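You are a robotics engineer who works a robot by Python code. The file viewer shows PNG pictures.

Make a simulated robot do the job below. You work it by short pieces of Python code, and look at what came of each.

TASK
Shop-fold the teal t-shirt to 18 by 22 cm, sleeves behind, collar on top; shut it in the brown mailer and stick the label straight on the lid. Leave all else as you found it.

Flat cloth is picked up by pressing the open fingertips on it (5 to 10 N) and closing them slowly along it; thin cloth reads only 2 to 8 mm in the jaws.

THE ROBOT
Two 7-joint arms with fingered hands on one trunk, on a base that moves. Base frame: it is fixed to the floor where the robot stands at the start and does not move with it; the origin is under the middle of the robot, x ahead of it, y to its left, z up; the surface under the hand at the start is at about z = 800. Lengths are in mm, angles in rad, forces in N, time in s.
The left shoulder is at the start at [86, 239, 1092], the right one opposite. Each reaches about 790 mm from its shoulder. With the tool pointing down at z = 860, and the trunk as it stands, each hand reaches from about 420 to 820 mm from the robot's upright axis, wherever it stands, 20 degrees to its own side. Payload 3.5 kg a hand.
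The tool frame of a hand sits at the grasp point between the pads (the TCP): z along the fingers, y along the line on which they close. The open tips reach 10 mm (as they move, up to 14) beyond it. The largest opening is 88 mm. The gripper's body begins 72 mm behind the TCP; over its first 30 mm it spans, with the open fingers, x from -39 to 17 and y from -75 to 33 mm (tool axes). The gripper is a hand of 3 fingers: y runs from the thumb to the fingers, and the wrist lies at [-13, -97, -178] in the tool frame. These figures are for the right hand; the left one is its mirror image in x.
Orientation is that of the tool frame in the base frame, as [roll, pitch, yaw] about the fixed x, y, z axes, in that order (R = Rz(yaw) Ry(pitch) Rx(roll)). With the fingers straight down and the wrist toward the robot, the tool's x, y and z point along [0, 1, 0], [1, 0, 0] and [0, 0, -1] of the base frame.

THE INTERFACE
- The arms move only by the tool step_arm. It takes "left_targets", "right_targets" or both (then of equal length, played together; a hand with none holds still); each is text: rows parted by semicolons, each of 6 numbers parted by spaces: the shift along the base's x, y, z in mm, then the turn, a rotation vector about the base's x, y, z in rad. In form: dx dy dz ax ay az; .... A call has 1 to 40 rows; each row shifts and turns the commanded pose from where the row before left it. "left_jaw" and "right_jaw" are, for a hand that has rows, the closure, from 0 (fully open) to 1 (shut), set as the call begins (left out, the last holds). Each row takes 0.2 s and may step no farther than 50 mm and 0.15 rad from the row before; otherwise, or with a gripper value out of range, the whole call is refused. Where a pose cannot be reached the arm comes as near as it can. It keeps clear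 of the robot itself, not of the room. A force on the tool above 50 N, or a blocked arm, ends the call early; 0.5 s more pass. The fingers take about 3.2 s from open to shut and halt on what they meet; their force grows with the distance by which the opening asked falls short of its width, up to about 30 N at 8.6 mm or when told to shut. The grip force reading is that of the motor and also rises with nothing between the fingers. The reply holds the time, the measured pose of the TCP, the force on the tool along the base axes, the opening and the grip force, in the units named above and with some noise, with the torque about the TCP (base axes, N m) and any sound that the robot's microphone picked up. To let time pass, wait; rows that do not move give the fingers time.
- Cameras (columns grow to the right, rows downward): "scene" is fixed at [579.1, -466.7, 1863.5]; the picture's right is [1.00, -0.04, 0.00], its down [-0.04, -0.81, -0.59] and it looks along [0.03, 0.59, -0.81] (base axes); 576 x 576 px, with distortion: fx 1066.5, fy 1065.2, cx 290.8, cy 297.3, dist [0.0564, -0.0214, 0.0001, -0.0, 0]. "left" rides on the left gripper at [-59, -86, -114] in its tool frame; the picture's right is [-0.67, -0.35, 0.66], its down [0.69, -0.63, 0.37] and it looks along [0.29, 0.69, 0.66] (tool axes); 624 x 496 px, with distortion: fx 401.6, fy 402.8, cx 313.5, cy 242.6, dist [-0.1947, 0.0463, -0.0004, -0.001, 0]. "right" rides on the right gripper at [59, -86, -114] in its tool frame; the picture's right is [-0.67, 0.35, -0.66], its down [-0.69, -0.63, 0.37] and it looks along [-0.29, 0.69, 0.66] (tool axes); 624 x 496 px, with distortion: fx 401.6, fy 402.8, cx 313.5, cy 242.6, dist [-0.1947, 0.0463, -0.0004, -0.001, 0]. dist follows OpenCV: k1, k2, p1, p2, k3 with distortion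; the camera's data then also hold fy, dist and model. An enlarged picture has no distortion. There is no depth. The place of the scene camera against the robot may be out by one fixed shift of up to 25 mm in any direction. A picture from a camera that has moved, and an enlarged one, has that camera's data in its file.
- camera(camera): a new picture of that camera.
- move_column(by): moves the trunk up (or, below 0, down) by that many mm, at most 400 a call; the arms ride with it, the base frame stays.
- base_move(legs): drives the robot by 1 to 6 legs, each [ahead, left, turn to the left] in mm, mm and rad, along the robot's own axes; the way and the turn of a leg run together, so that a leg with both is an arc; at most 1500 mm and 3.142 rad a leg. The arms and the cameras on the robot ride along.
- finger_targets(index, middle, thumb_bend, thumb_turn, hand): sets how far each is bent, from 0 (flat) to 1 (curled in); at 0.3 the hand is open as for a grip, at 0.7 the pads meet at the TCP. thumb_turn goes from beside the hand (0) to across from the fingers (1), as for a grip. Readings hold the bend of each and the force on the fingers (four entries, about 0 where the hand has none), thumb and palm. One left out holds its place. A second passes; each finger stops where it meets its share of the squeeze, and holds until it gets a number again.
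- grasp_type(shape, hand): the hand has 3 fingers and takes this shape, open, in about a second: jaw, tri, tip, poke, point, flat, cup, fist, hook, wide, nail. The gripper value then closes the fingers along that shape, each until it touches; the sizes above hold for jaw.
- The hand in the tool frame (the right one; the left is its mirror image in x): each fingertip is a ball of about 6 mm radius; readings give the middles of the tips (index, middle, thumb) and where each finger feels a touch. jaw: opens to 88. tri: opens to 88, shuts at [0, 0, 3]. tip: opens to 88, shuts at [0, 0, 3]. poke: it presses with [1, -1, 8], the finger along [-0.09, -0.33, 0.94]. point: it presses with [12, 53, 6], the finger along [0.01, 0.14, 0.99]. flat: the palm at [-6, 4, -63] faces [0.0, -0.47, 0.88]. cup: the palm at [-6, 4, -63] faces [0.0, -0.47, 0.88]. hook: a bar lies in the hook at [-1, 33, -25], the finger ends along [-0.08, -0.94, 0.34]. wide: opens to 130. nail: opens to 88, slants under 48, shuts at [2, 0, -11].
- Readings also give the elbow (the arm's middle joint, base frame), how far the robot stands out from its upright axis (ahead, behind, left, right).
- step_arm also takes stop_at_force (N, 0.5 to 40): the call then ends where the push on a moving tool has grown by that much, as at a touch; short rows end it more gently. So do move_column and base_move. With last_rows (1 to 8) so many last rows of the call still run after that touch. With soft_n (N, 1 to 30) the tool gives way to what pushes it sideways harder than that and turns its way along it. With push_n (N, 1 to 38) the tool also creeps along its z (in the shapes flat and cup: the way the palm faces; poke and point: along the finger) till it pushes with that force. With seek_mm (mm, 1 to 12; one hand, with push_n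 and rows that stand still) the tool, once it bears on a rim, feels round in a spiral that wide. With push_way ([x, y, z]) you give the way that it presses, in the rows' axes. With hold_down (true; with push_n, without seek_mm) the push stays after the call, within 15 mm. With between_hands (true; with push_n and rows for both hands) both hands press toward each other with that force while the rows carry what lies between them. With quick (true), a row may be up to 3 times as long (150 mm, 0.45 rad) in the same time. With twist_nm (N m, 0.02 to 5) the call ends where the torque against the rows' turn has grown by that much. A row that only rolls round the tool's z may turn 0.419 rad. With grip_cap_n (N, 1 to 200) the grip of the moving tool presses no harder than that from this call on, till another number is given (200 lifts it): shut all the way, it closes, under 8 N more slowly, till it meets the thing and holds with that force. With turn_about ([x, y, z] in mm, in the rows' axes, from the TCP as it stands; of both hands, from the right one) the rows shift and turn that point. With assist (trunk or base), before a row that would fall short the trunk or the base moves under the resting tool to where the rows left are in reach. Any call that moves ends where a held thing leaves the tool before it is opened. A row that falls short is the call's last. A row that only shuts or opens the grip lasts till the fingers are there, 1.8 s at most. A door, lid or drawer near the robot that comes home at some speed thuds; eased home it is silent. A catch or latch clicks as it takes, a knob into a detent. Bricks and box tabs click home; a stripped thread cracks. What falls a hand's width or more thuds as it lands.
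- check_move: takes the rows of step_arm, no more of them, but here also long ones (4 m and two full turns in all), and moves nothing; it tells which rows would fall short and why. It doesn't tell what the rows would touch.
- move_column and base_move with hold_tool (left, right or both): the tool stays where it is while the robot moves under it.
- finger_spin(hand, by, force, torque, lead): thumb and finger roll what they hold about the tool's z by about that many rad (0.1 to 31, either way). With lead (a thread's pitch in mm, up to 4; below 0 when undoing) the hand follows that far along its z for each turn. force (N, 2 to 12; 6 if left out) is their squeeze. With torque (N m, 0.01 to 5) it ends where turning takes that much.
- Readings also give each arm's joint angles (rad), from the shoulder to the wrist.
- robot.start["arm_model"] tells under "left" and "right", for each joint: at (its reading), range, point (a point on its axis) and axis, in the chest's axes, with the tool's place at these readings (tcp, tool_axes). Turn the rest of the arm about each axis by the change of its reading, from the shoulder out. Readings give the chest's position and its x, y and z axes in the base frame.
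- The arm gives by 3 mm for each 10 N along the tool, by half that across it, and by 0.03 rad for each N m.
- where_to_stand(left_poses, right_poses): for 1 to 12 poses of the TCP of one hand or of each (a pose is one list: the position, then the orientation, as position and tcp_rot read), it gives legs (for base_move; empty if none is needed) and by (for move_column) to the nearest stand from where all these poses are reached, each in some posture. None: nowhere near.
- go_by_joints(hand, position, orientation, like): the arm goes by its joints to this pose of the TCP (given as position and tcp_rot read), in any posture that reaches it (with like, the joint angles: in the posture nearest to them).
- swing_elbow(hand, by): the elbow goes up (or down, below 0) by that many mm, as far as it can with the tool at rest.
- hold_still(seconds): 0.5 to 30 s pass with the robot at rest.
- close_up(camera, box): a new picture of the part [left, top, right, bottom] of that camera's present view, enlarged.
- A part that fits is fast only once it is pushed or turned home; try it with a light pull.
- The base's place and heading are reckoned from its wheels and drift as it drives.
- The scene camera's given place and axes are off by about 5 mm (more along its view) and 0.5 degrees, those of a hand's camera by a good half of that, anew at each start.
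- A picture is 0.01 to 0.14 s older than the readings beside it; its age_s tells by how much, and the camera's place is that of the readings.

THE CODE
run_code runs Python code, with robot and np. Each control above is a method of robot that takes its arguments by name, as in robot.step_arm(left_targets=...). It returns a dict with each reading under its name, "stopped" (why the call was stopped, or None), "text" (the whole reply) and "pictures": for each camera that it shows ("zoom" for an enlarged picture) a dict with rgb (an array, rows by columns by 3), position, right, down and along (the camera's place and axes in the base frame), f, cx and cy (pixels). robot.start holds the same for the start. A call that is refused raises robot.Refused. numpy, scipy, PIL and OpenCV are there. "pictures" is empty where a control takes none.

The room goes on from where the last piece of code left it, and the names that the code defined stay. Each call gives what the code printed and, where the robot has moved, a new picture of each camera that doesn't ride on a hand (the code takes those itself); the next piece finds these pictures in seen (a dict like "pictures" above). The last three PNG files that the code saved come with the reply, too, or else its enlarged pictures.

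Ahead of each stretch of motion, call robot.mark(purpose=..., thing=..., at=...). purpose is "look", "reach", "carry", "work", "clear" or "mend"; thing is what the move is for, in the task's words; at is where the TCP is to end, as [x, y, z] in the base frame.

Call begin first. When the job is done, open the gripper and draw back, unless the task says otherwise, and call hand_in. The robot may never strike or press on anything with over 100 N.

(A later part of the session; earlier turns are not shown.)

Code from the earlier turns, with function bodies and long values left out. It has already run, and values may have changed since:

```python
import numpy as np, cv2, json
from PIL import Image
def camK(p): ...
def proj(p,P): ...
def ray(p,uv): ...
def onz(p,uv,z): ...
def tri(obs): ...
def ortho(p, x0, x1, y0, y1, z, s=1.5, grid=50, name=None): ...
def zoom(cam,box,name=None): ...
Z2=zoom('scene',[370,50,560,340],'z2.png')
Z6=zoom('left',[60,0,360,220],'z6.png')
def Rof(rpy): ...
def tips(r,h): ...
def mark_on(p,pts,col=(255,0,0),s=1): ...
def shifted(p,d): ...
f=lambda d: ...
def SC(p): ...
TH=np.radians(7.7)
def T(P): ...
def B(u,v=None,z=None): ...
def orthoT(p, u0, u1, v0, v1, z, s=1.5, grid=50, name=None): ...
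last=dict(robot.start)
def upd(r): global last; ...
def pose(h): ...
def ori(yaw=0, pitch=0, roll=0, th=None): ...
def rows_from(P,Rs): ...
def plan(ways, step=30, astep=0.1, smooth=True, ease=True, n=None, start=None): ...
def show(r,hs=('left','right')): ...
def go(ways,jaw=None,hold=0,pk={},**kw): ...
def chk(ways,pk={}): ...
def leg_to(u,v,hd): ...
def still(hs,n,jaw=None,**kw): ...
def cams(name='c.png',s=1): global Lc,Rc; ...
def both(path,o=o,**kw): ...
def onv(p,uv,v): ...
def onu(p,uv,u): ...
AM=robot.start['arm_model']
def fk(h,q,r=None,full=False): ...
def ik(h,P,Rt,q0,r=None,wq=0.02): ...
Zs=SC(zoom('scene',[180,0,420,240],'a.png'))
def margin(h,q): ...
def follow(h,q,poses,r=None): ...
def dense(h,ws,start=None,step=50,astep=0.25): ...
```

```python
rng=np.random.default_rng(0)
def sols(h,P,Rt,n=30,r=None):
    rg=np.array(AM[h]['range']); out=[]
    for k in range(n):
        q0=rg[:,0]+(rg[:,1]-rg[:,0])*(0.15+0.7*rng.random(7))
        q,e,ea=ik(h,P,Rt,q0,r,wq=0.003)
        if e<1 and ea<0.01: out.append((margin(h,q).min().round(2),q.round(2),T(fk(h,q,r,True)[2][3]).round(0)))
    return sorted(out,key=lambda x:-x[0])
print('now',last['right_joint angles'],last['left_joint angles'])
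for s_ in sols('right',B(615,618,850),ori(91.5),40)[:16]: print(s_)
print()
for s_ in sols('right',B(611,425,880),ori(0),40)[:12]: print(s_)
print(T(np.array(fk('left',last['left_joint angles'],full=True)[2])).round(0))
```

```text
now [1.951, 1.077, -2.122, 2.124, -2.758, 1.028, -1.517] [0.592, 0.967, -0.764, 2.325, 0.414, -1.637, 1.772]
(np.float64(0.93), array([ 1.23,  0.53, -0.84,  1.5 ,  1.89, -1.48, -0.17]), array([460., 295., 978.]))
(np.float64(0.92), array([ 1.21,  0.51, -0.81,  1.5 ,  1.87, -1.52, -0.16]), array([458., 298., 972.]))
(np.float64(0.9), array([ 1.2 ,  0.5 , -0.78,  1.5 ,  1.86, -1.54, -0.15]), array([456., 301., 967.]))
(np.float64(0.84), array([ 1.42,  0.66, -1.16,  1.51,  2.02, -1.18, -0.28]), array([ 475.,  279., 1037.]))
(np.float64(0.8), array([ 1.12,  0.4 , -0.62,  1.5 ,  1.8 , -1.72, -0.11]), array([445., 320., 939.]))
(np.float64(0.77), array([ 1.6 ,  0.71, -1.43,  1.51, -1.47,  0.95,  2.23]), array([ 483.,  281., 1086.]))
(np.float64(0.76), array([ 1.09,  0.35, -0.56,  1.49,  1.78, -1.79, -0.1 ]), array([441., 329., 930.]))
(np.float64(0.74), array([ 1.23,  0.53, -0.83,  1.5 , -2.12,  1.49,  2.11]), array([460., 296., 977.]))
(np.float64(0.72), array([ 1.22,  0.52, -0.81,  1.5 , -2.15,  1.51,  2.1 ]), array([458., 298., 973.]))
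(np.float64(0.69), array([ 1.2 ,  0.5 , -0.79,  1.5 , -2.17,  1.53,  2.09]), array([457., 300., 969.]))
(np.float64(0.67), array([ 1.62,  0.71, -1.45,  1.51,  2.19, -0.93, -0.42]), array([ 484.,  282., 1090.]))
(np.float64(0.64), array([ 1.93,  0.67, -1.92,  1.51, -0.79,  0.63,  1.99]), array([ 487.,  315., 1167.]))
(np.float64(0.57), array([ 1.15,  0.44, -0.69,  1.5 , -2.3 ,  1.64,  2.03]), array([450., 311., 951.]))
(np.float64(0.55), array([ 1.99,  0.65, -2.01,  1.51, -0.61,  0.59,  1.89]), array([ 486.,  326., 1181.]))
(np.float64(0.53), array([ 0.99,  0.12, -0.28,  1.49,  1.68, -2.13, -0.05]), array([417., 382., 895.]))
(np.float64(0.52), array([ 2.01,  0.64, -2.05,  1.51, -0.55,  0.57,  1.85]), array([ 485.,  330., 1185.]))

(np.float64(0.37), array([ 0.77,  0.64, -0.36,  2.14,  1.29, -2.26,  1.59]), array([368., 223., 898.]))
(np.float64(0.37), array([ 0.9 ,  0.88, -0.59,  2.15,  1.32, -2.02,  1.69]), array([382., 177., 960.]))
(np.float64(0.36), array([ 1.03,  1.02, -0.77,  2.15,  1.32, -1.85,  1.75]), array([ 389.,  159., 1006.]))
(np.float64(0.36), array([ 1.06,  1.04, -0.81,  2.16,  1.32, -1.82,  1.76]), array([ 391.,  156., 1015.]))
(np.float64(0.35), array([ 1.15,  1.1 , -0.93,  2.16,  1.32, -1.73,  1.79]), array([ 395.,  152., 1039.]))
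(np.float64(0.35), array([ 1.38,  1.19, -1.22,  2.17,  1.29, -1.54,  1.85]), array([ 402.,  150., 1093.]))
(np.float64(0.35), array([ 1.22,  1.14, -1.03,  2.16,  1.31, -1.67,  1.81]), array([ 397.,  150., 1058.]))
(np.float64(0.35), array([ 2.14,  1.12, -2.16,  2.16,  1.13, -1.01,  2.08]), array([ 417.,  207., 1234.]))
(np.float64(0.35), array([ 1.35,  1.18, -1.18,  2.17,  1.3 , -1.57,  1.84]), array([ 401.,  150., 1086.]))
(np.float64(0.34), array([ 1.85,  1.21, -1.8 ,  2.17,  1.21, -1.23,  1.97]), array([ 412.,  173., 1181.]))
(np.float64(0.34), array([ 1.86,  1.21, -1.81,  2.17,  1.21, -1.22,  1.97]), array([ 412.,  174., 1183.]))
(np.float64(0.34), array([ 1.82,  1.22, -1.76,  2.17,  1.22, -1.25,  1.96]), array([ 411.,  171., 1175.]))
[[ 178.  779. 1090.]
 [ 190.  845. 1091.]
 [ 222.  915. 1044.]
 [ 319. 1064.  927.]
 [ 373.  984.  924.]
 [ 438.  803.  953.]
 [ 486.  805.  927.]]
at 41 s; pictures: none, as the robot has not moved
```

```python
def sweep(h,qa,qb,n=10):
    for t in np.linspace(0,1,n+1):
        q=qa+(qb-qa)*t; P,Rt,pts=fk(h,q,full=True)
        cam=P+Rt.apply([59 if h=='right' else -59,-86,-114]); wr=P+Rt.apply([-13 if h=='right' else 13,-97,-178])
        print(round(t,1),'tcp',T(P).round(0),'z',T(Rt.apply([0,0,1])).round(1),'cam',T(cam).round(0),'wr',T(wr).round(0),'el',T(pts[3]).round(0))
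qa=ik('right',B(600,440,900),ori(10),last['right_joint angles'])[0]; print(qa.round(2))
for q0 in ([1.42,0.66,-1.16,1.51,2.02,-1.18,-0.28],):
    qb=ik('right',B(615,600,900),ori(91.5),q0)[0]; print(qb.round(2)); sweep('right',qa,qb)
# alternative: turn first to yaw 90 by rows, then change posture
qs=follow('right',np.array(last['right_joint angles']),dense('right',[(B(611,440,880),ori(10)),(B(615,600,900),ori(91.5))]))[2]; print(qs[-1].round(2))
```

```text
[ 2.16  1.18 -2.11  2.2  -2.48  0.94 -1.77]
[ 1.49  0.74 -1.13  1.57  2.13 -1.25 -0.23]
0.0 tcp [600. 440. 900.] z [ 0.  0. -1.] cam [ 505.  483. 1014.] wr [ 507.  410. 1078.] el [ 405.  196. 1239.]
0.1 tcp [567. 507. 897.] z [-0.3  0.4 -0.9] cam [ 520.  517. 1044.] wr [ 521.  426. 1078.] el [ 418.  203. 1227.]
0.2 tcp [553. 576. 928.] z [-0.4  0.7 -0.6] cam [ 551.  537. 1077.] wr [ 534.  442. 1079.] el [ 429.  211. 1213.]
0.3 tcp [569. 632. 979.] z [-0.2  1.  -0.2] cam [ 592.  540. 1100.] wr [ 546.  457. 1079.] el [ 440.  218. 1198.]
0.4 tcp [ 613.  660. 1029.] z [0.1 1.  0.2] cam [ 634.  526. 1104.] wr [ 558.  471. 1080.] el [ 449.  225. 1182.]
0.5 tcp [ 672.  657. 1057.] z [0.5 0.8 0.4] cam [ 664.  505. 1085.] wr [ 570.  483. 1082.] el [ 458.  232. 1165.]
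0.6 tcp [ 725.  632. 1049.] z [0.8 0.5 0.3] cam [ 672.  487. 1050.] wr [ 581.  493. 1083.] el [ 464.  239. 1146.]
0.7 tcp [ 751.  603. 1007.] z [ 1.   0.2 -0.1] cam [ 656.  481. 1013.] wr [ 593.  501. 1084.] el [ 469.  245. 1127.]
0.8 tcp [737. 585. 951.] z [ 0.9 -0.  -0.5] cam [623. 487. 990.] wr [ 605.  505. 1084.] el [ 473.  251. 1107.]
0.9 tcp [686. 586. 908.] z [ 0.5 -0.1 -0.9] cam [586. 501. 990.] wr [ 618.  506. 1082.] el [ 475.  257. 1087.]
1.0 tcp [615. 600. 900.] z [ 0.  0. -1.] cam [ 558.  512. 1014.] wr [ 631.  503. 1078.] el [ 475.  262. 1066.]
[ 2.27  0.71 -2.26  1.94 -1.57  0.01 -3.  ]
at 41 s; pictures: none, as the robot has not moved
```

```python
robot.mark(purpose='clear',thing='teal t-shirt',at=list(B(600,440,900)))
w={'left':[(B(600,797,860),ori(0,18)),(B(640,820,930),ori(-30,0))],'right':[(B(608,426,852),ori(1.5,0)),(B(600,440,900),ori(10))]}
r=go(w,jaw={'left':0.28,'right':0.28},pk=dict(step=28,astep=0.12))
cams(); S=SC(r['pictures']['scene']) if 'scene' in r['pictures'] else None
a=orthoT(Lc,540,840,370,900,808,1.5,grid=20); b=orthoT(Rc,540,840,370,900,808,1.5,grid=20)
Image.fromarray(np.vstack([a,b])).save('a.png')
```

```text
t 42.9 stopped None
left uvz [639.6 820.  930.2] ypr [-30.4   0.4  -0.2] F [ 0.8 -2.5 -0.7] w 62.8 gf 0.1 ff [0.0, 0.0, 0.0, 0.0, 0.0, 0.0] elbow [ 369. 1086. 1041.]
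right uvz [600.  439.7 900.1] ypr [10.   0.  -0.5] F [ 0.7 -0.2 -1.1] w 64.0 gf 0.0 ff [0.0, 0.1, 0.0, 0.0, 0.1, 0.0] elbow [ 402.  195. 1241.]
at 43 s; pictures: scene, c.png, a.png
```

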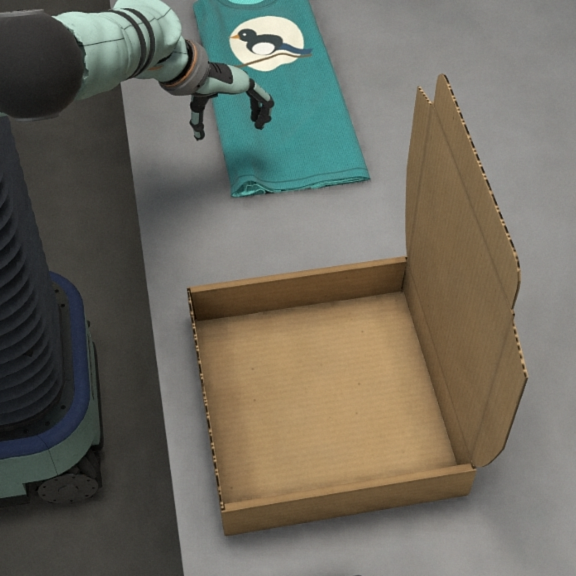

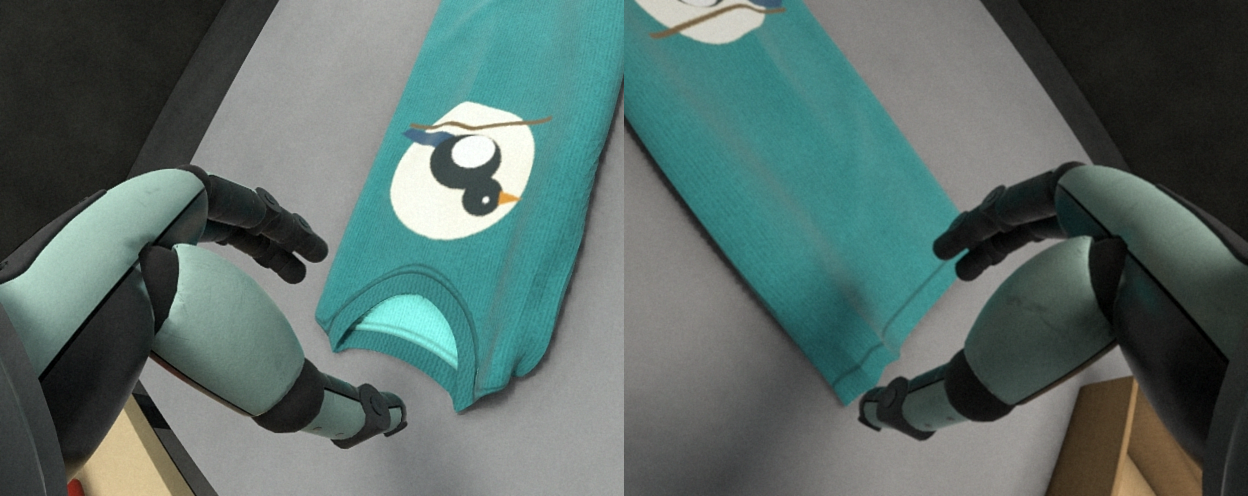

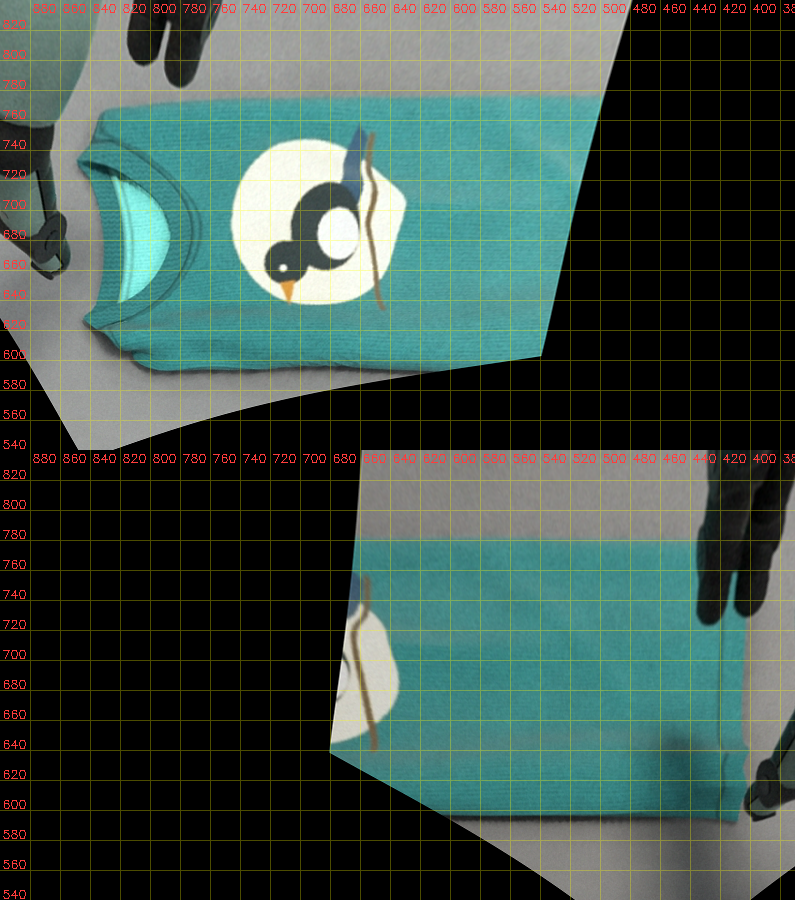

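```python
robot.mark(purpose='reach',thing='teal t-shirt',at=list(B(620,620,815)))
oR=ori(91); oL=ori(-89)
qb=ik('right',B(620,612,890),oR,[1.3,0.6,-0.95,1.55,1.95,-1.4,-0.2])[0]; print(qb.round(2))
r=upd(robot.go_by_joints(hand='right',position=list(B(620,612,890)),orientation=list(oR.as_euler('xyz')),like=list(qb))); show(r); print(r['right_joint angles'])
w={'left':[(B(738,660,885),ori(-78)),(B(750,620,850),oL),(B(750,620,824),oL)],'right':[(B(620,616,870),oR),(B(620,620,850),oR),(B(620,620,824),oR)]}
c=chk(w,pk=dict(step=28,astep=0.12))
```

```text
[ 1.36  0.62 -0.93  1.52  2.01 -1.43 -0.15]
t 47.2 stopped None
left uvz [639.8 820.6 929.9] ypr [-30.4   0.4  -0.2] F [ 1.2 -0.4 -1.2] w 62.8 gf 0.0 ff [0.0, 0.0, 0.0, 0.0, 0.0, 0.0] elbow [ 369. 1087. 1044.]
right uvz [620.4 612.5 890.3] ypr [90.8 -0.1 -0. ] F [ 1.1  2.  -0.4] w 64.2 gf 0.0 ff [0.0, 0.0, 0.1, 0.0, 0.1, 0.0] elbow [ 472.  280. 1023.]
[1.363, 0.635, -0.927, 1.546, 2.004, -1.424, -0.129]
every row is in reach
left fingertips at the last pose, as now bent (base frame): [[661.0, 676.0, 819.0], [675.0, 678.0, 820.0], [654.0, 753.0, 822.0]]
right fingertips at the last pose, as now bent (base frame): [[520.0, 733.0, 820.0], [534.0, 736.0, 821.0], [537.0, 659.0, 820.0]]
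at 47 s; pictures: scene
```

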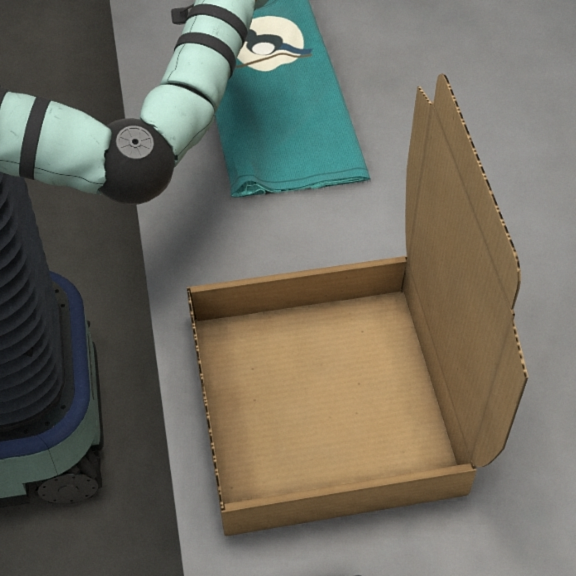

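```python
w={'left':[(B(738,670,885),ori(-76)),(B(750,620,848),oL),(B(750,620,820),oL)],'right':[(B(620,616,870),oR),(B(620,620,848),oR),(B(620,620,820),oR)]}
r=go(w,pk=dict(step=28,astep=0.12))
r=still(('left','right'),9,push_n=8)
cams()
```

```text
t 50.7 stopped None
left uvz [750.1 619.2 819. ] ypr [-88.9  -0.1   0.2] F [ 1.7 -1.4  1.6] w 62.8 gf 0.0 ff [0.0, 0.0, 0.0, 0.1, 0.0, 0.1] elbow [ 490.  825. 1013.]
right uvz [619.8 619.3 819.2] ypr [91.3 -0.1 -0.1] F [0.  1.5 1.7] w 64.2 gf 0.0 ff [0.0, 0.1, 0.1, 0.0, 0.1, 0.1] elbow [461. 292. 983.]
t 53.0 stopped None
left uvz [749.8 618.3 812.6] ypr [-88.9   0.2   0.3] F [ 1.3 -2.4  8. ] w 65.6 gf 4.8 ff [0.1, 0.0, 0.1, 0.0, 0.1, 0.0] elbow [ 489.  820. 1012.]
right uvz [619.2 619.7 812.9] ypr [91.3  0.1 -0.2] F [0.6 0.7 6.9] w 64.0 gf 0.0 ff [0.0, 0.0, 0.0, 0.0, 0.0, 0.0] elbow [459. 293. 978.]
at 53 s; pictures: scene, c.png
```

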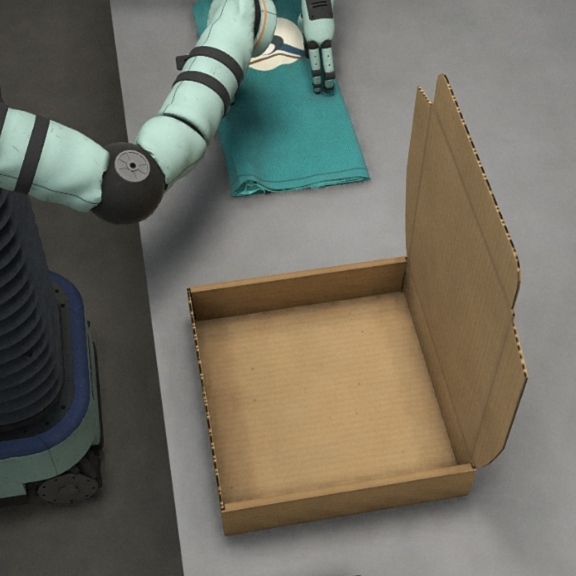

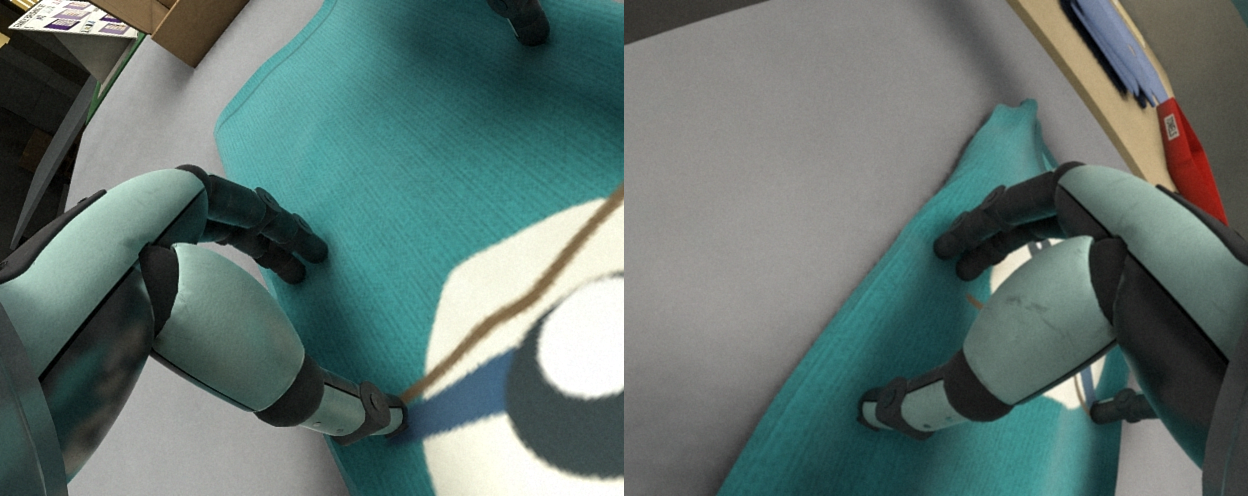

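```python
robot.mark(purpose='work',thing='teal t-shirt',at=list(B(620,620,813)))
r=still(('left','right'),14,jaw=1.0,push_n=8)
print(r['left_fingertips'],r['right_fingertips'])
cams(); zoom('scene',[220,0,400,180],'a.png')
```

```text
t 59.0 stopped None
left uvz [749.3 618.1 813.2] ypr [-88.9   0.1   0.3] F [ 1.6 -0.7  8.1] w 7.2 gf 30.0 ff [0.1, 0.1, 0.1, 0.1, 0.1, 0.0] elbow [ 489.  820. 1012.]
right uvz [618.9 619.8 813.4] ypr [91.3 -0.1 -0.2] F [1.2 0.1 9.2] w 0.0 gf 30.2 ff [0.0, 0.0, 0.0, 0.0, 0.0, 0.1] elbow [459. 293. 979.]
[[-5.0, 10.1, 4.3], [6.8, 7.5, 3.0], [-4.0, -4.9, 0.2]] [[4.9, 2.2, 3.0], [-10.5, 2.2, 3.8], [-1.4, -12.7, 3.0]]
at 59 s; pictures: scene, c.png, a.png
```

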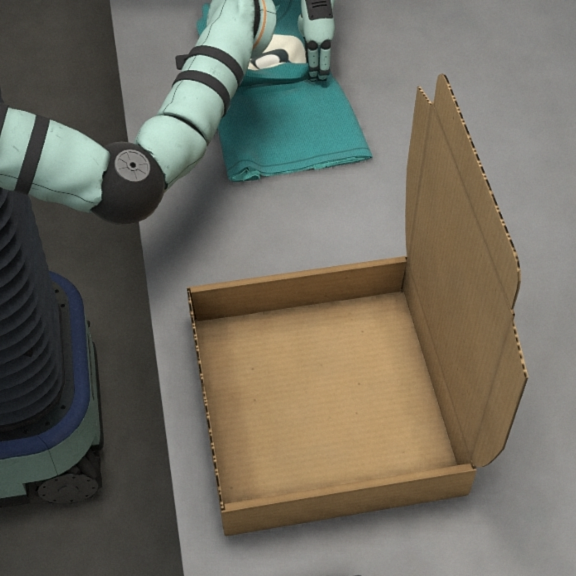

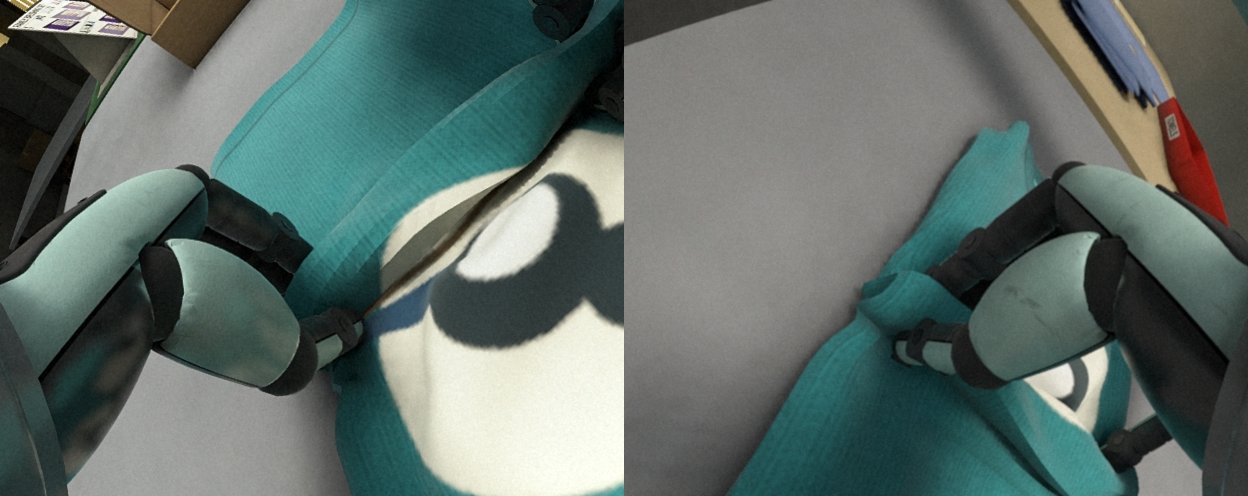

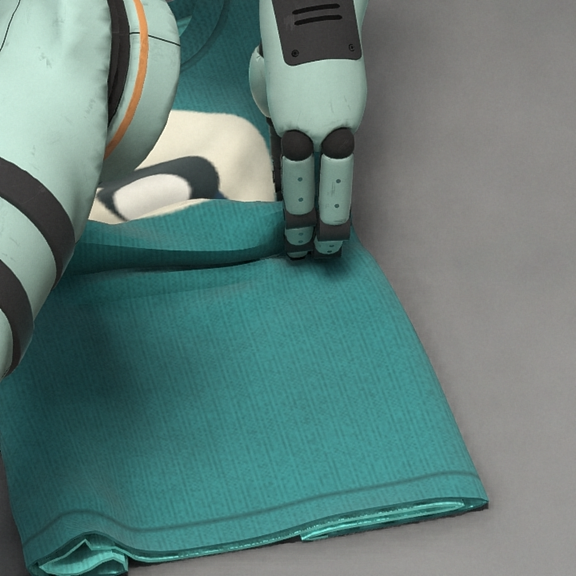

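```python
robot.mark(purpose='work',thing='teal t-shirt',at=list(B(568,620,1085)))
oR=ori(90.5); oL=ori(-89.5)
def pair(path,pr=0,**kw):
    return {'left':[(B(u+130,v-1,z),oL) for u,v,z in path],'right':[(B(u,v,z),oR) for u,v,z in path]}
w=pair([(619,620,860),(605,620,980),(568,620,1085)])
c=chk(w,pk=dict(step=18))
if 'every row' in c['text']:
    r=go(w,pk=dict(step=18),hold=2)
    cams(); zoom('scene',[170,0,390,200],'a.png')
```

```text
every row is in reach
left fingertips at the last pose, as now bent (base frame): [[606.0, 697.0, 1077.0], [617.0, 702.0, 1078.0], [605.0, 713.0, 1081.0]]
right fingertips at the last pose, as now bent (base frame): [[475.0, 692.0, 1079.0], [490.0, 694.0, 1078.0], [483.0, 678.0, 1079.0]]
t 63.8 stopped None
left uvz [ 698.9  620.9 1081.2] ypr [-89.4  -0.3  -0.3] F [ 1.6 -1.3 -2.2] w 6.8 gf 29.8 ff [0.0, 0.1, 0.0, 0.0, 0.0, 0.1] elbow [ 503.  866. 1125.]
right uvz [ 568.6  620.  1082.2] ypr [90.2  0.   0.4] F [-0.   0.6 -0.9] w 0.0 gf 30.0 ff [0.0, 0.0, 0.0, 0.0, 0.0, 0.0] elbow [ 480.  279. 1148.]
at 64 s; pictures: scene, c.png, a.png
```

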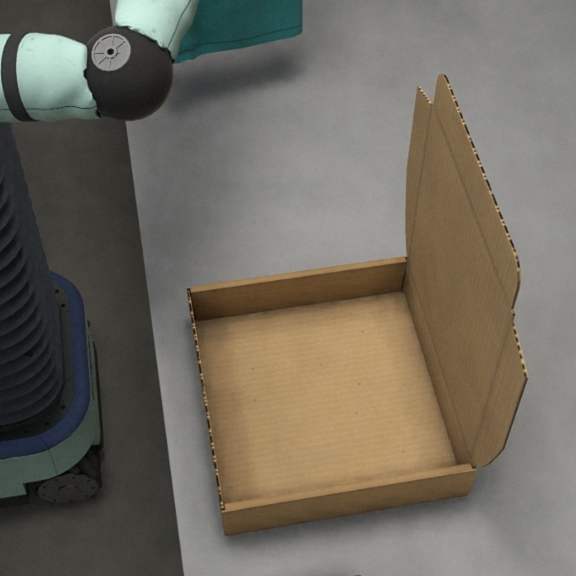

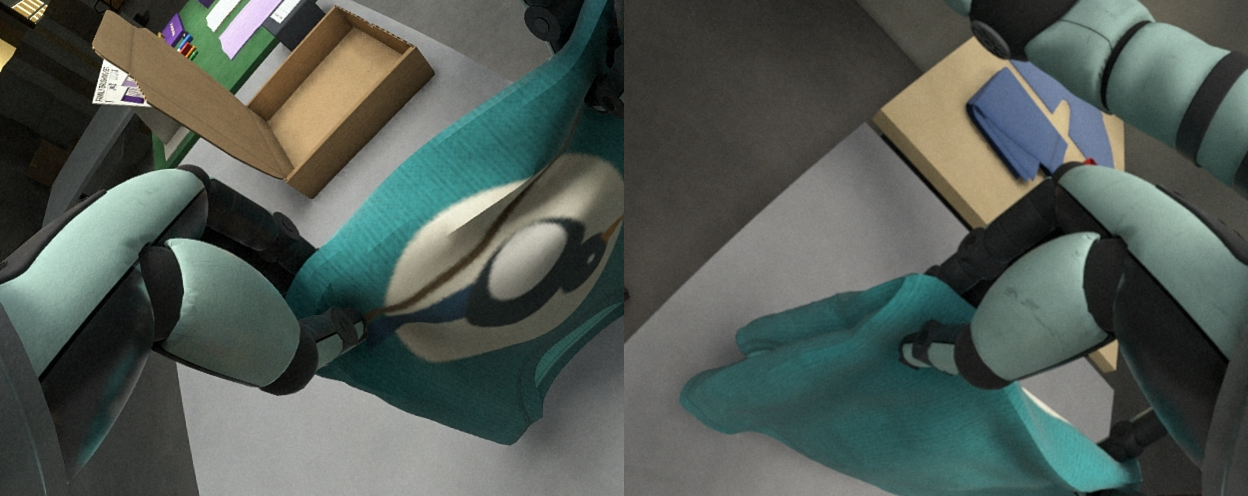

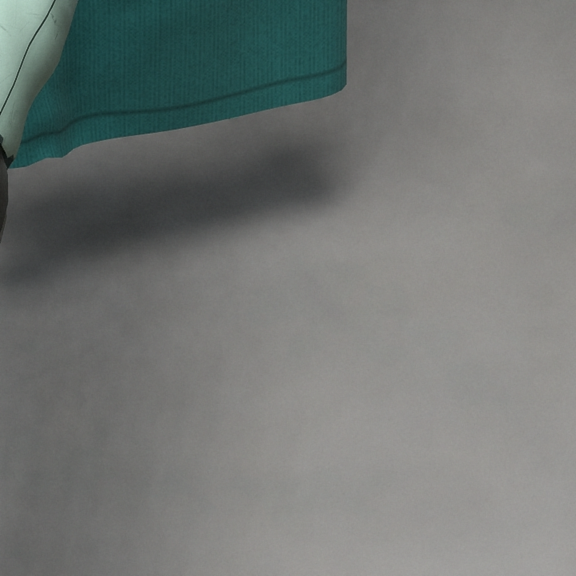

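```python
S=SC(robot.camera(camera='scene')['pictures']['scene'])
print('hem far corner',T(tri([(S,(302,34)),(Lc,(514,444))])[0]), onv(S,[(302,34),(176,62)],605).round(0))
print('Lcam shoulder/collar',onv(Lc,[(514,444),(543,420)],630).round(0))
Zl=zoom('left',[70,0,450,230],'a.png')
vb=last['robot x, y, heading']; print(T([vb[0],vb[1],0]))
for vbase in (180,150):
    dv=610-vbase
    w=pair([(568,190+dv,1010),(568,15+dv,835)]); print(vbase); chk(w,pk=dict(step=30))
```

```text
hem far corner [730.53578277 664.61096146 835.        ] [[724. 605. 887.]
 [549. 605. 865.]]
Lcam shoulder/collar [[798. 630. 520.]
 [735. 630. 560.]]
[104.57298775 609.98881156   0.        ]
180
left hand would fall short: row 13 (row 13: the arm is stretched; short by 7.0 mm and 0.0 rad; no clear posture reaches the last pose from here; it does with the base 100.0 mm ahead and 0.0 to the left; it does with the tool turned by [0.07, -0.524, 0.0] rad about the base axes; with assist the robot looks for a place from which the rows are in reach)
left fingertips at the last pose, as now bent (base frame): [[629.0, 521.0, 831.0], [640.0, 526.0, 832.0], [627.0, 537.0, 835.0]]
right fingertips at the last pose, as now bent (base frame): [[498.0, 517.0, 831.0], [512.0, 523.0, 830.0], [508.0, 506.0, 831.0]]
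150
every row is in reach
left fingertips at the last pose, as now bent (base frame): [[625.0, 551.0, 831.0], [636.0, 556.0, 832.0], [623.0, 567.0, 835.0]]
right fingertips at the last pose, as now bent (base frame): [[494.0, 547.0, 832.0], [509.0, 552.0, 830.0], [504.0, 535.0, 832.0]]
at 65 s; pictures: scene, a.png
```

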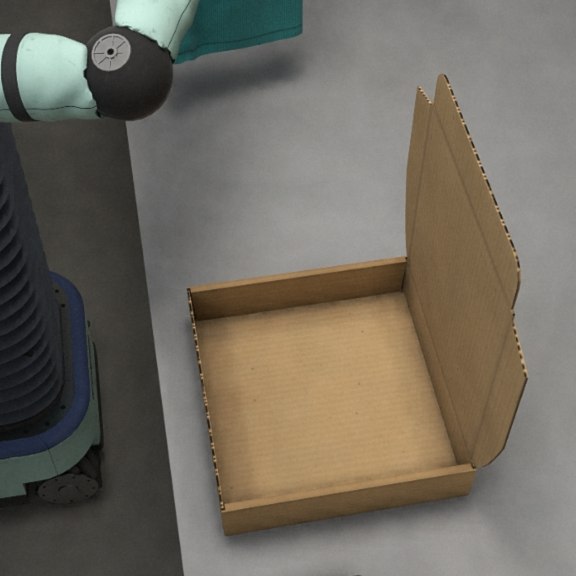

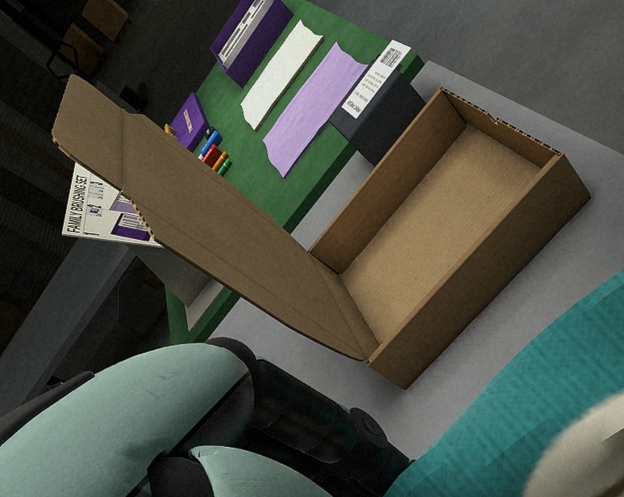

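```python
c,d=ray(Rc,[(58,400),(78,428),(113,338)]); 
for z in (865,885,900): print(z,T(onz(Rc,[(58,400),(85,430),(113,338)],z)).round(0).tolist(), T(onz(S,[(176,62),(195,58)],z)).round(0).tolist())
print(T(onz(Lc,[(514,444),(543,420)],890)).round(0))
zoom('right',[30,240,330,480],'a.png')
print(T(tri([(Zl,(74,76)),(SC(Z2),(437,432))])[0]),T(tri([(Zl,(155,239)),(SC(Z2),(238,73))])[0]),T(tri([(Zl,(121,190)),(SC(Z2),(267,104))])[0]))
```

```text
865 [[536.0, 578.0, 865.0], [565.0, 572.0, 865.0], [539.0, 640.0, 865.0]] [[549.0, 605.0, 865.0], [575.0, 608.0, 865.0]]
885 [[535.0, 575.0, 885.0], [562.0, 570.0, 885.0], [537.0, 634.0, 885.0]] [[548.0, 582.0, 885.0], [574.0, 585.0, 885.0]]
900 [[534.0, 573.0, 900.0], [559.0, 568.0, 900.0], [536.0, 629.0, 900.0]] [[547.0, 565.0, 900.0], [573.0, 568.0, 900.0]]
[[712. 671. 890.]
 [686. 669. 890.]]
[ 779.88692008  -39.14705465 1167.7       ] [ 780.4110852   260.28261197 1094.2       ] [ 779.21299537  208.8796492  1120.1       ]
at 65 s; pictures: a.png
```

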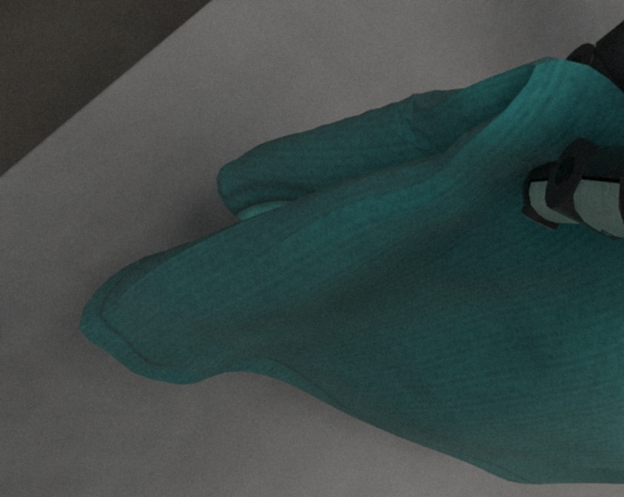

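```python
robot.mark(purpose='carry',thing='teal t-shirt',at=list(B(568,320,1082)))
lg=leg_to(102,312,TH); print(lg)
r=upd(robot.base_move(legs=[lg])); show(r); print(r['robot x, y, heading'])
cams(); S=SC(r['pictures']['scene'])
```

```text
[0.018142312571703057, -298.00367418411946, 0.01739035240356336]
t 67.2 stopped None
left uvz [ 695.9  324.5 1081.3] ypr [-88.6  -0.4  -0.3] F [-0.7  0.2 -0.7] w 6.8 gf 29.8 ff [0.0, 0.1, 0.0, 0.1, 0.0, 0.0] elbow [ 497.  569. 1125.]
right uvz [ 566.1  322.3 1082.1] ypr [91.   0.1  0.4] F [0.3 2.3 0.9] w 0.0 gf 29.5 ff [0.1, 0.0, 0.0, 0.0, 0.1, 0.1] elbow [ 482.  -19. 1148.]
[61.8, 313.8, 0.13]
Traceback (most recent call last):
  File "code40", line 4, in <module>
    cams(); S=SC(r['pictures']['scene'])
                 ~~~~~~~~~~~~~^^^^^^^^^
KeyError: 'scene'
at 67 s; pictures: scene, c.png
```

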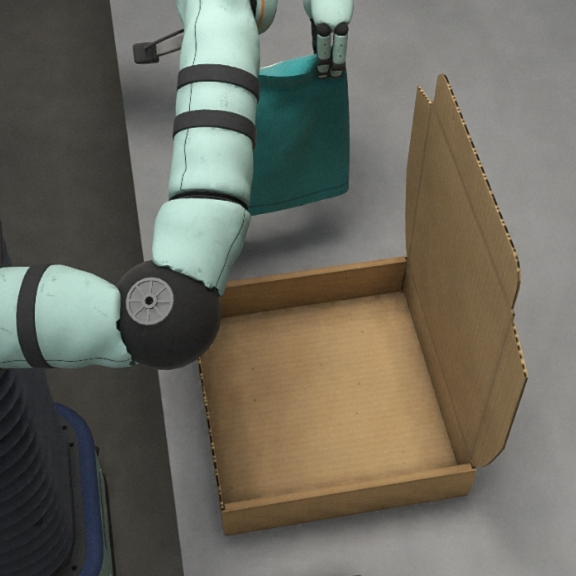

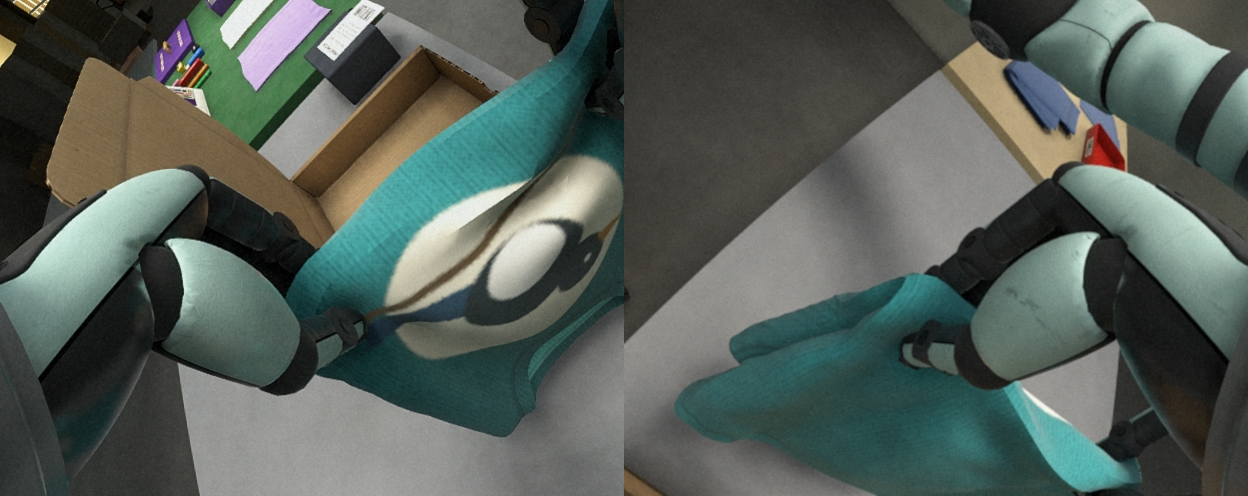

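```python
c=chk(pair([(566,322+175,1082),(566,250+175,1015),(566,105+175,950),(566,8+175,828)]),pk=dict(step=30))
if 'every row' in c['text']:
    lg=leg_to(102,137,TH); lg[2]=0.0; print(lg)
    r=upd(robot.base_move(legs=[lg],hold_tool='both')); show(r); print(r['robot x, y, heading'])
cams()
BOX=np.array([[517,221,860],[517,-65,860],[781,-65,860],[781,221,860],[517,-65,800],[780,-39,1168],[780,209,1120],[780,-53,1120]],float)
Zl=zoom('left',[30,0,500,300])
Zs=SC(zoom('scene',[180,0,420,240]))
Image.fromarray(mark_on(Zl,B(BOX))).save('a.png'); Image.fromarray(mark_on(Zs,tips(last,'left'))).save('b.png')
```

```text
every row is in reach
left fingertips at the last pose, as now bent (base frame): [[662.0, 263.0, 824.0], [673.0, 268.0, 825.0], [660.0, 279.0, 828.0]]
right fingertips at the last pose, as now bent (base frame): [[531.0, 259.0, 825.0], [545.0, 264.0, 823.0], [540.0, 247.0, 825.0]]
[-0.9239055143831353, -165.69274223659045, 0.0]
t 72.6 stopped None
left uvz [ 695.   322.  1081.3] ypr [-88.7  -0.3  -0.3] F [ 1.1 -1.  -1.2] w 6.8 gf 29.7 ff [0.0, 0.0, 0.1, 0.1, 0.0, 0.1] elbow [ 467.  502. 1119.]
right uvz [ 566.2  320.1 1082.4] ypr [90.8 -0.   0.4] F [-0.6 -0.3 -0.2] w 0.0 gf 30.4 ff [0.1, 0.0, 0.0, 0.0, 0.0, 0.1] elbow [ 483.  -31. 1167.]
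[82.0, 148.2, 0.135]
at 73 s; pictures: scene, c.png, a.png, b.png
```

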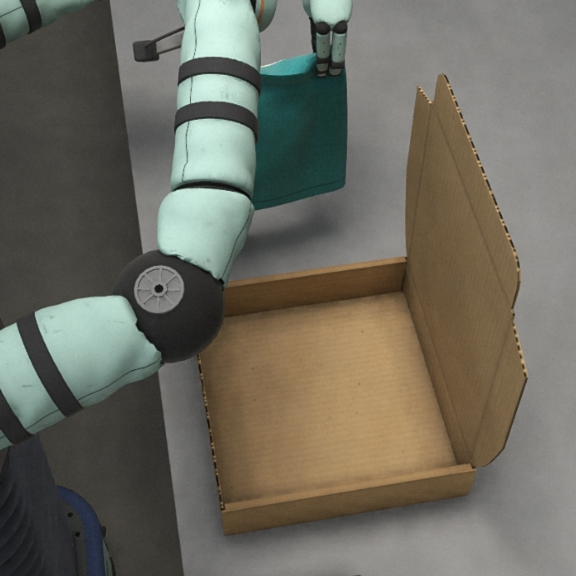

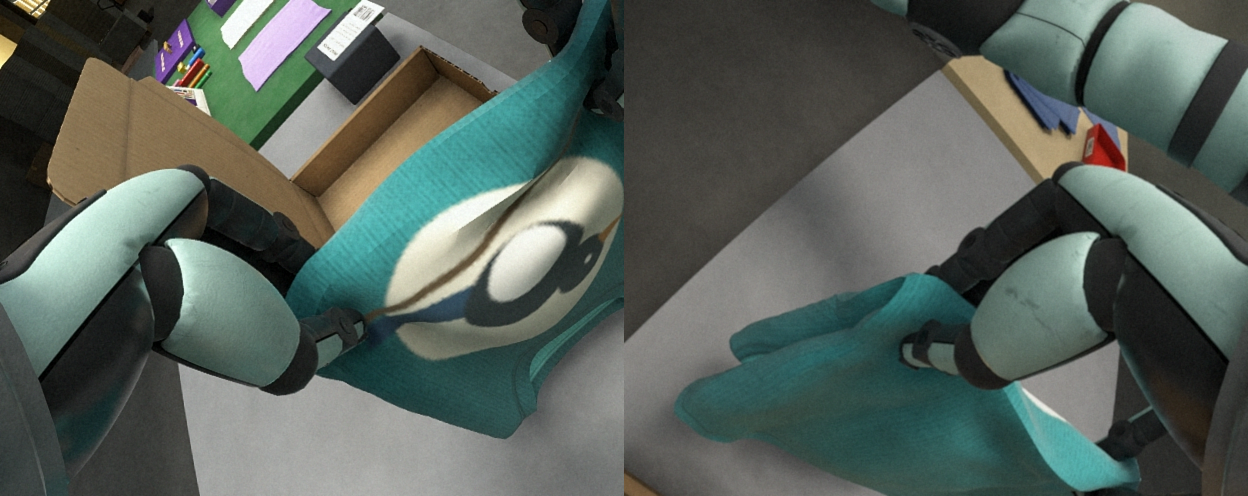

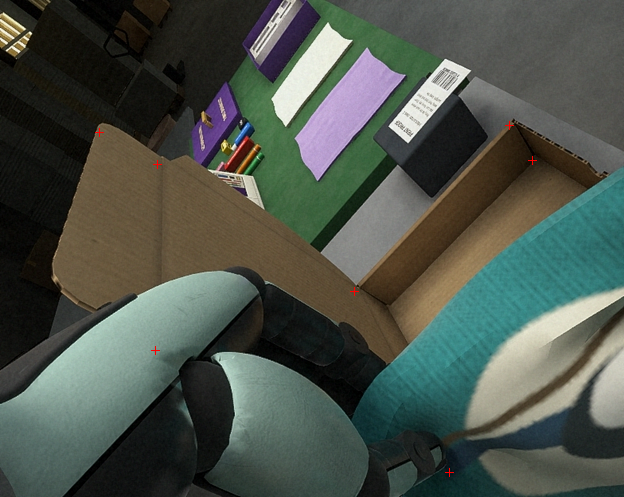

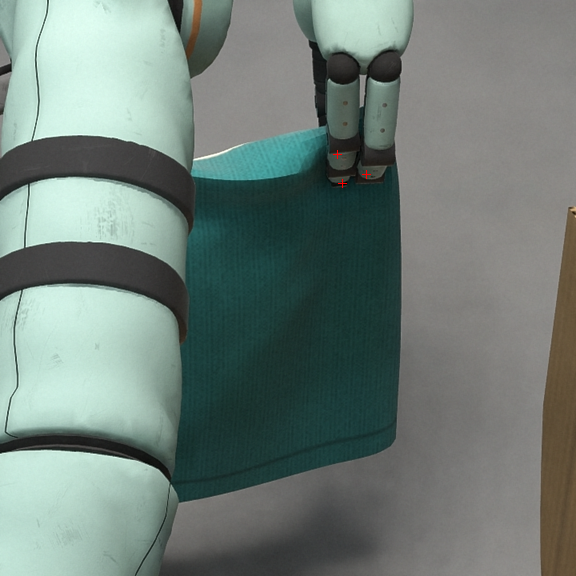

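```python
robot.mark(purpose='carry',thing='teal t-shirt',at=list(B(566,10,828)))
oL=ori(-84,3); oR=ori(90.5)
w=pair([(567,290,1030),(567,215,1010),(567,150,985),(567,108,952)])
c=chk(w,pk=dict(step=16))
if 'every row' in c['text']:
    r=go(w,pk=dict(step=16))
    cams(); zoom('scene',[180,130,480,430],'a.png')
```

```text
every row is in reach
left fingertips at the last pose, as now bent (base frame): [[674.0, 187.0, 948.0], [685.0, 193.0, 949.0], [671.0, 203.0, 952.0]]
right fingertips at the last pose, as now bent (base frame): [[542.0, 183.0, 949.0], [556.0, 188.0, 947.0], [552.0, 171.0, 949.0]]
t 77.5 stopped None
left uvz [696.6 106.5 951.7] ypr [-83.9   3.    0.1] F [1.9 0.5 0.2] w 6.6 gf 30.2 ff [0.0, 0.0, 0.0, 0.0, 0.0, 0.0] elbow [ 488.  392. 1033.]
right uvz [567.  107.3 952.2] ypr [90.7  0.   0. ] F [-1.1  2.7  0.8] w 0.0 gf 30.4 ff [0.0, 0.0, 0.0, 0.0, 0.0, 0.0] elbow [ 456. -241. 1065.]
at 78 s; pictures: scene, c.png, a.png
```

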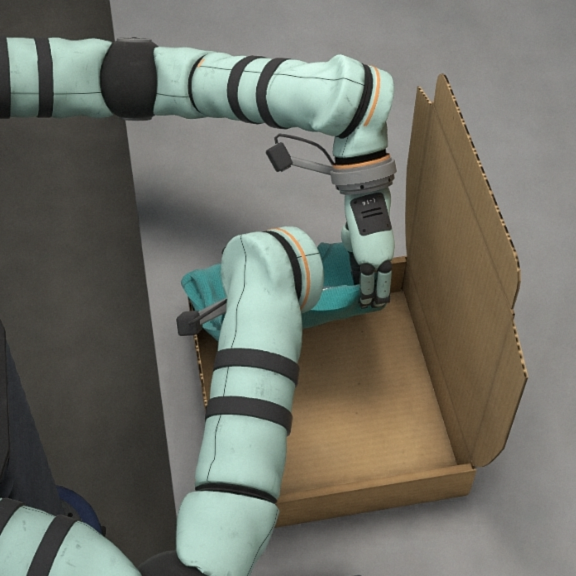

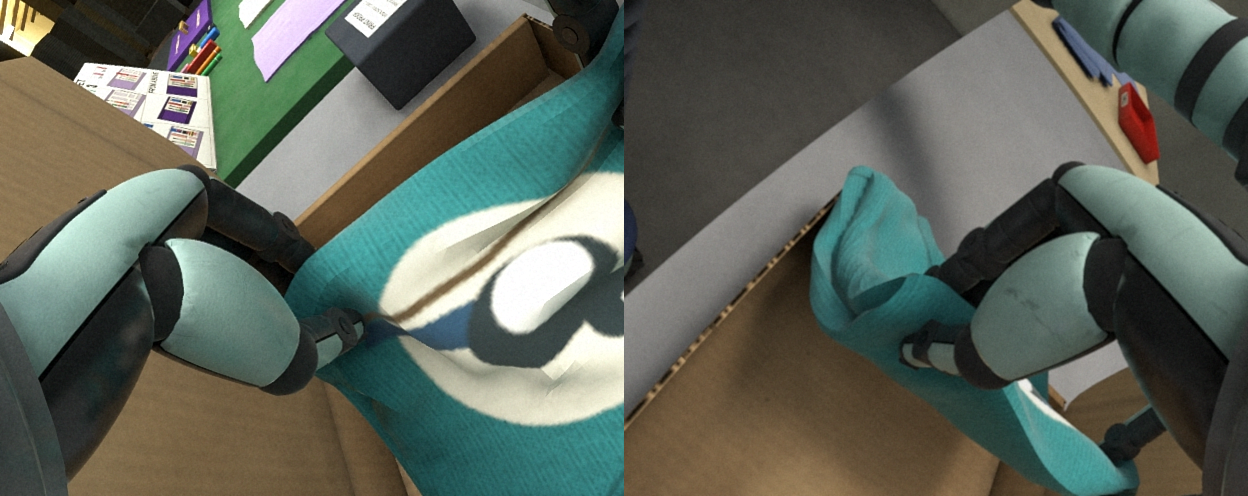

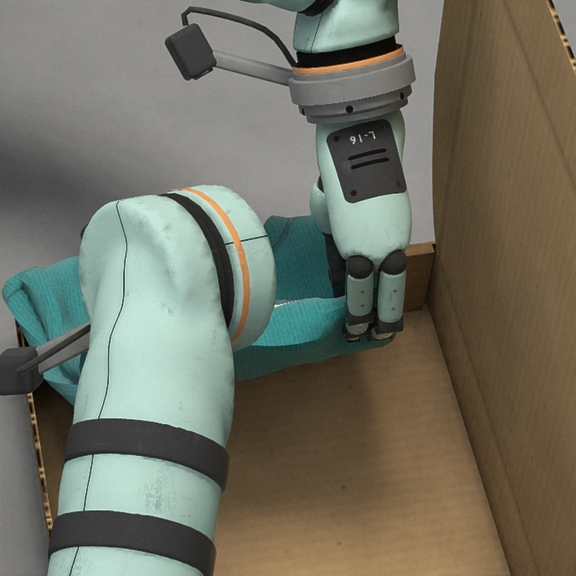

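```python
Zs=SC(zoom('scene',[165,210,415,400],'a.png')); Zr=zoom('right',[140,130,400,380],'b.png')
S=SC(robot.camera(camera='scene')['pictures']['scene'])
print(T(onz(S,[(181,279),(195,271),(322,244),(345,243),(387,303),(305,328)],862)).round(0))
print(T(onz(Rc,[(236,167),(190,260),(320,255),(222,185)],865)).round(0))
```

```text
[[511. 234. 862.]
 [529. 243. 862.]
 [684. 257. 862.]
 [711. 253. 862.]
 [741. 157. 862.]
 [641. 140. 862.]]
[[513. 230. 865.]
 [532. 149. 865.]
 [603. 229. 865.]
 [515. 208. 865.]]
at 78 s; pictures: a.png, b.png
```

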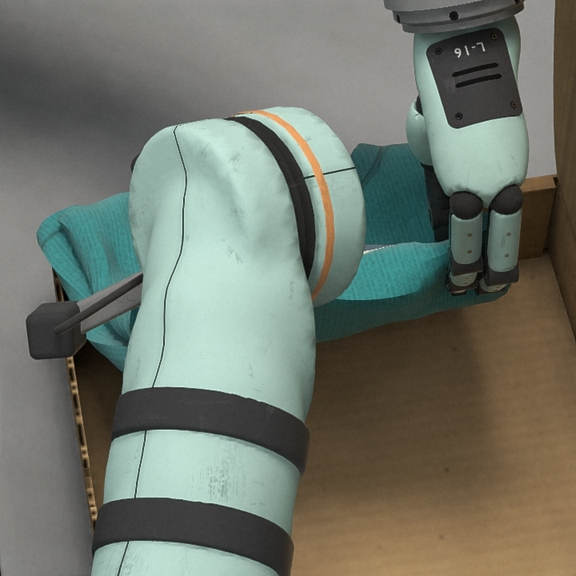

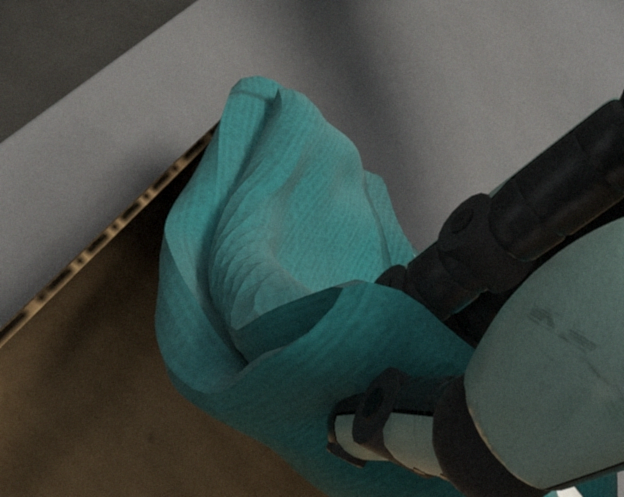

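```python
oL=ori(-85,4)
w=pair([(585,104,950),(591,85,928),(591,60,895),(590,30,850),(590,16,836)])
c=chk(w,pk=dict(step=12))
if 'every row' in c['text']:
    r=go(w,pk=dict(step=12))
    cams(); Zs=SC(zoom('scene',[180,230,480,530],'a.png'))
```

```text
every row is in reach
left fingertips at the last pose, as now bent (base frame): [[709.0, 99.0, 833.0], [721.0, 104.0, 834.0], [708.0, 116.0, 836.0]]
right fingertips at the last pose, as now bent (base frame): [[577.0, 95.0, 833.0], [591.0, 100.0, 831.0], [588.0, 84.0, 833.0]]
t 81.5 stopped None
left uvz [722.5  13.1 835.5] ypr [-85.    3.8  -0.1] F [-0.3 -0.4  0.8] w 6.6 gf 30.4 ff [0.0, 0.1, 0.1, 0.0, 0.0, 0.0] elbow [ 465.  248. 1053.]
right uvz [590.2  15.5 835.6] ypr [90.2  0.1  0. ] F [0.2 0.9 0.5] w 0.0 gf 29.7 ff [0.1, 0.0, 0.0, 0.1, 0.0, 0.0] elbow [ 404. -291. 1002.]
at 82 s; pictures: scene, c.png, a.png
```

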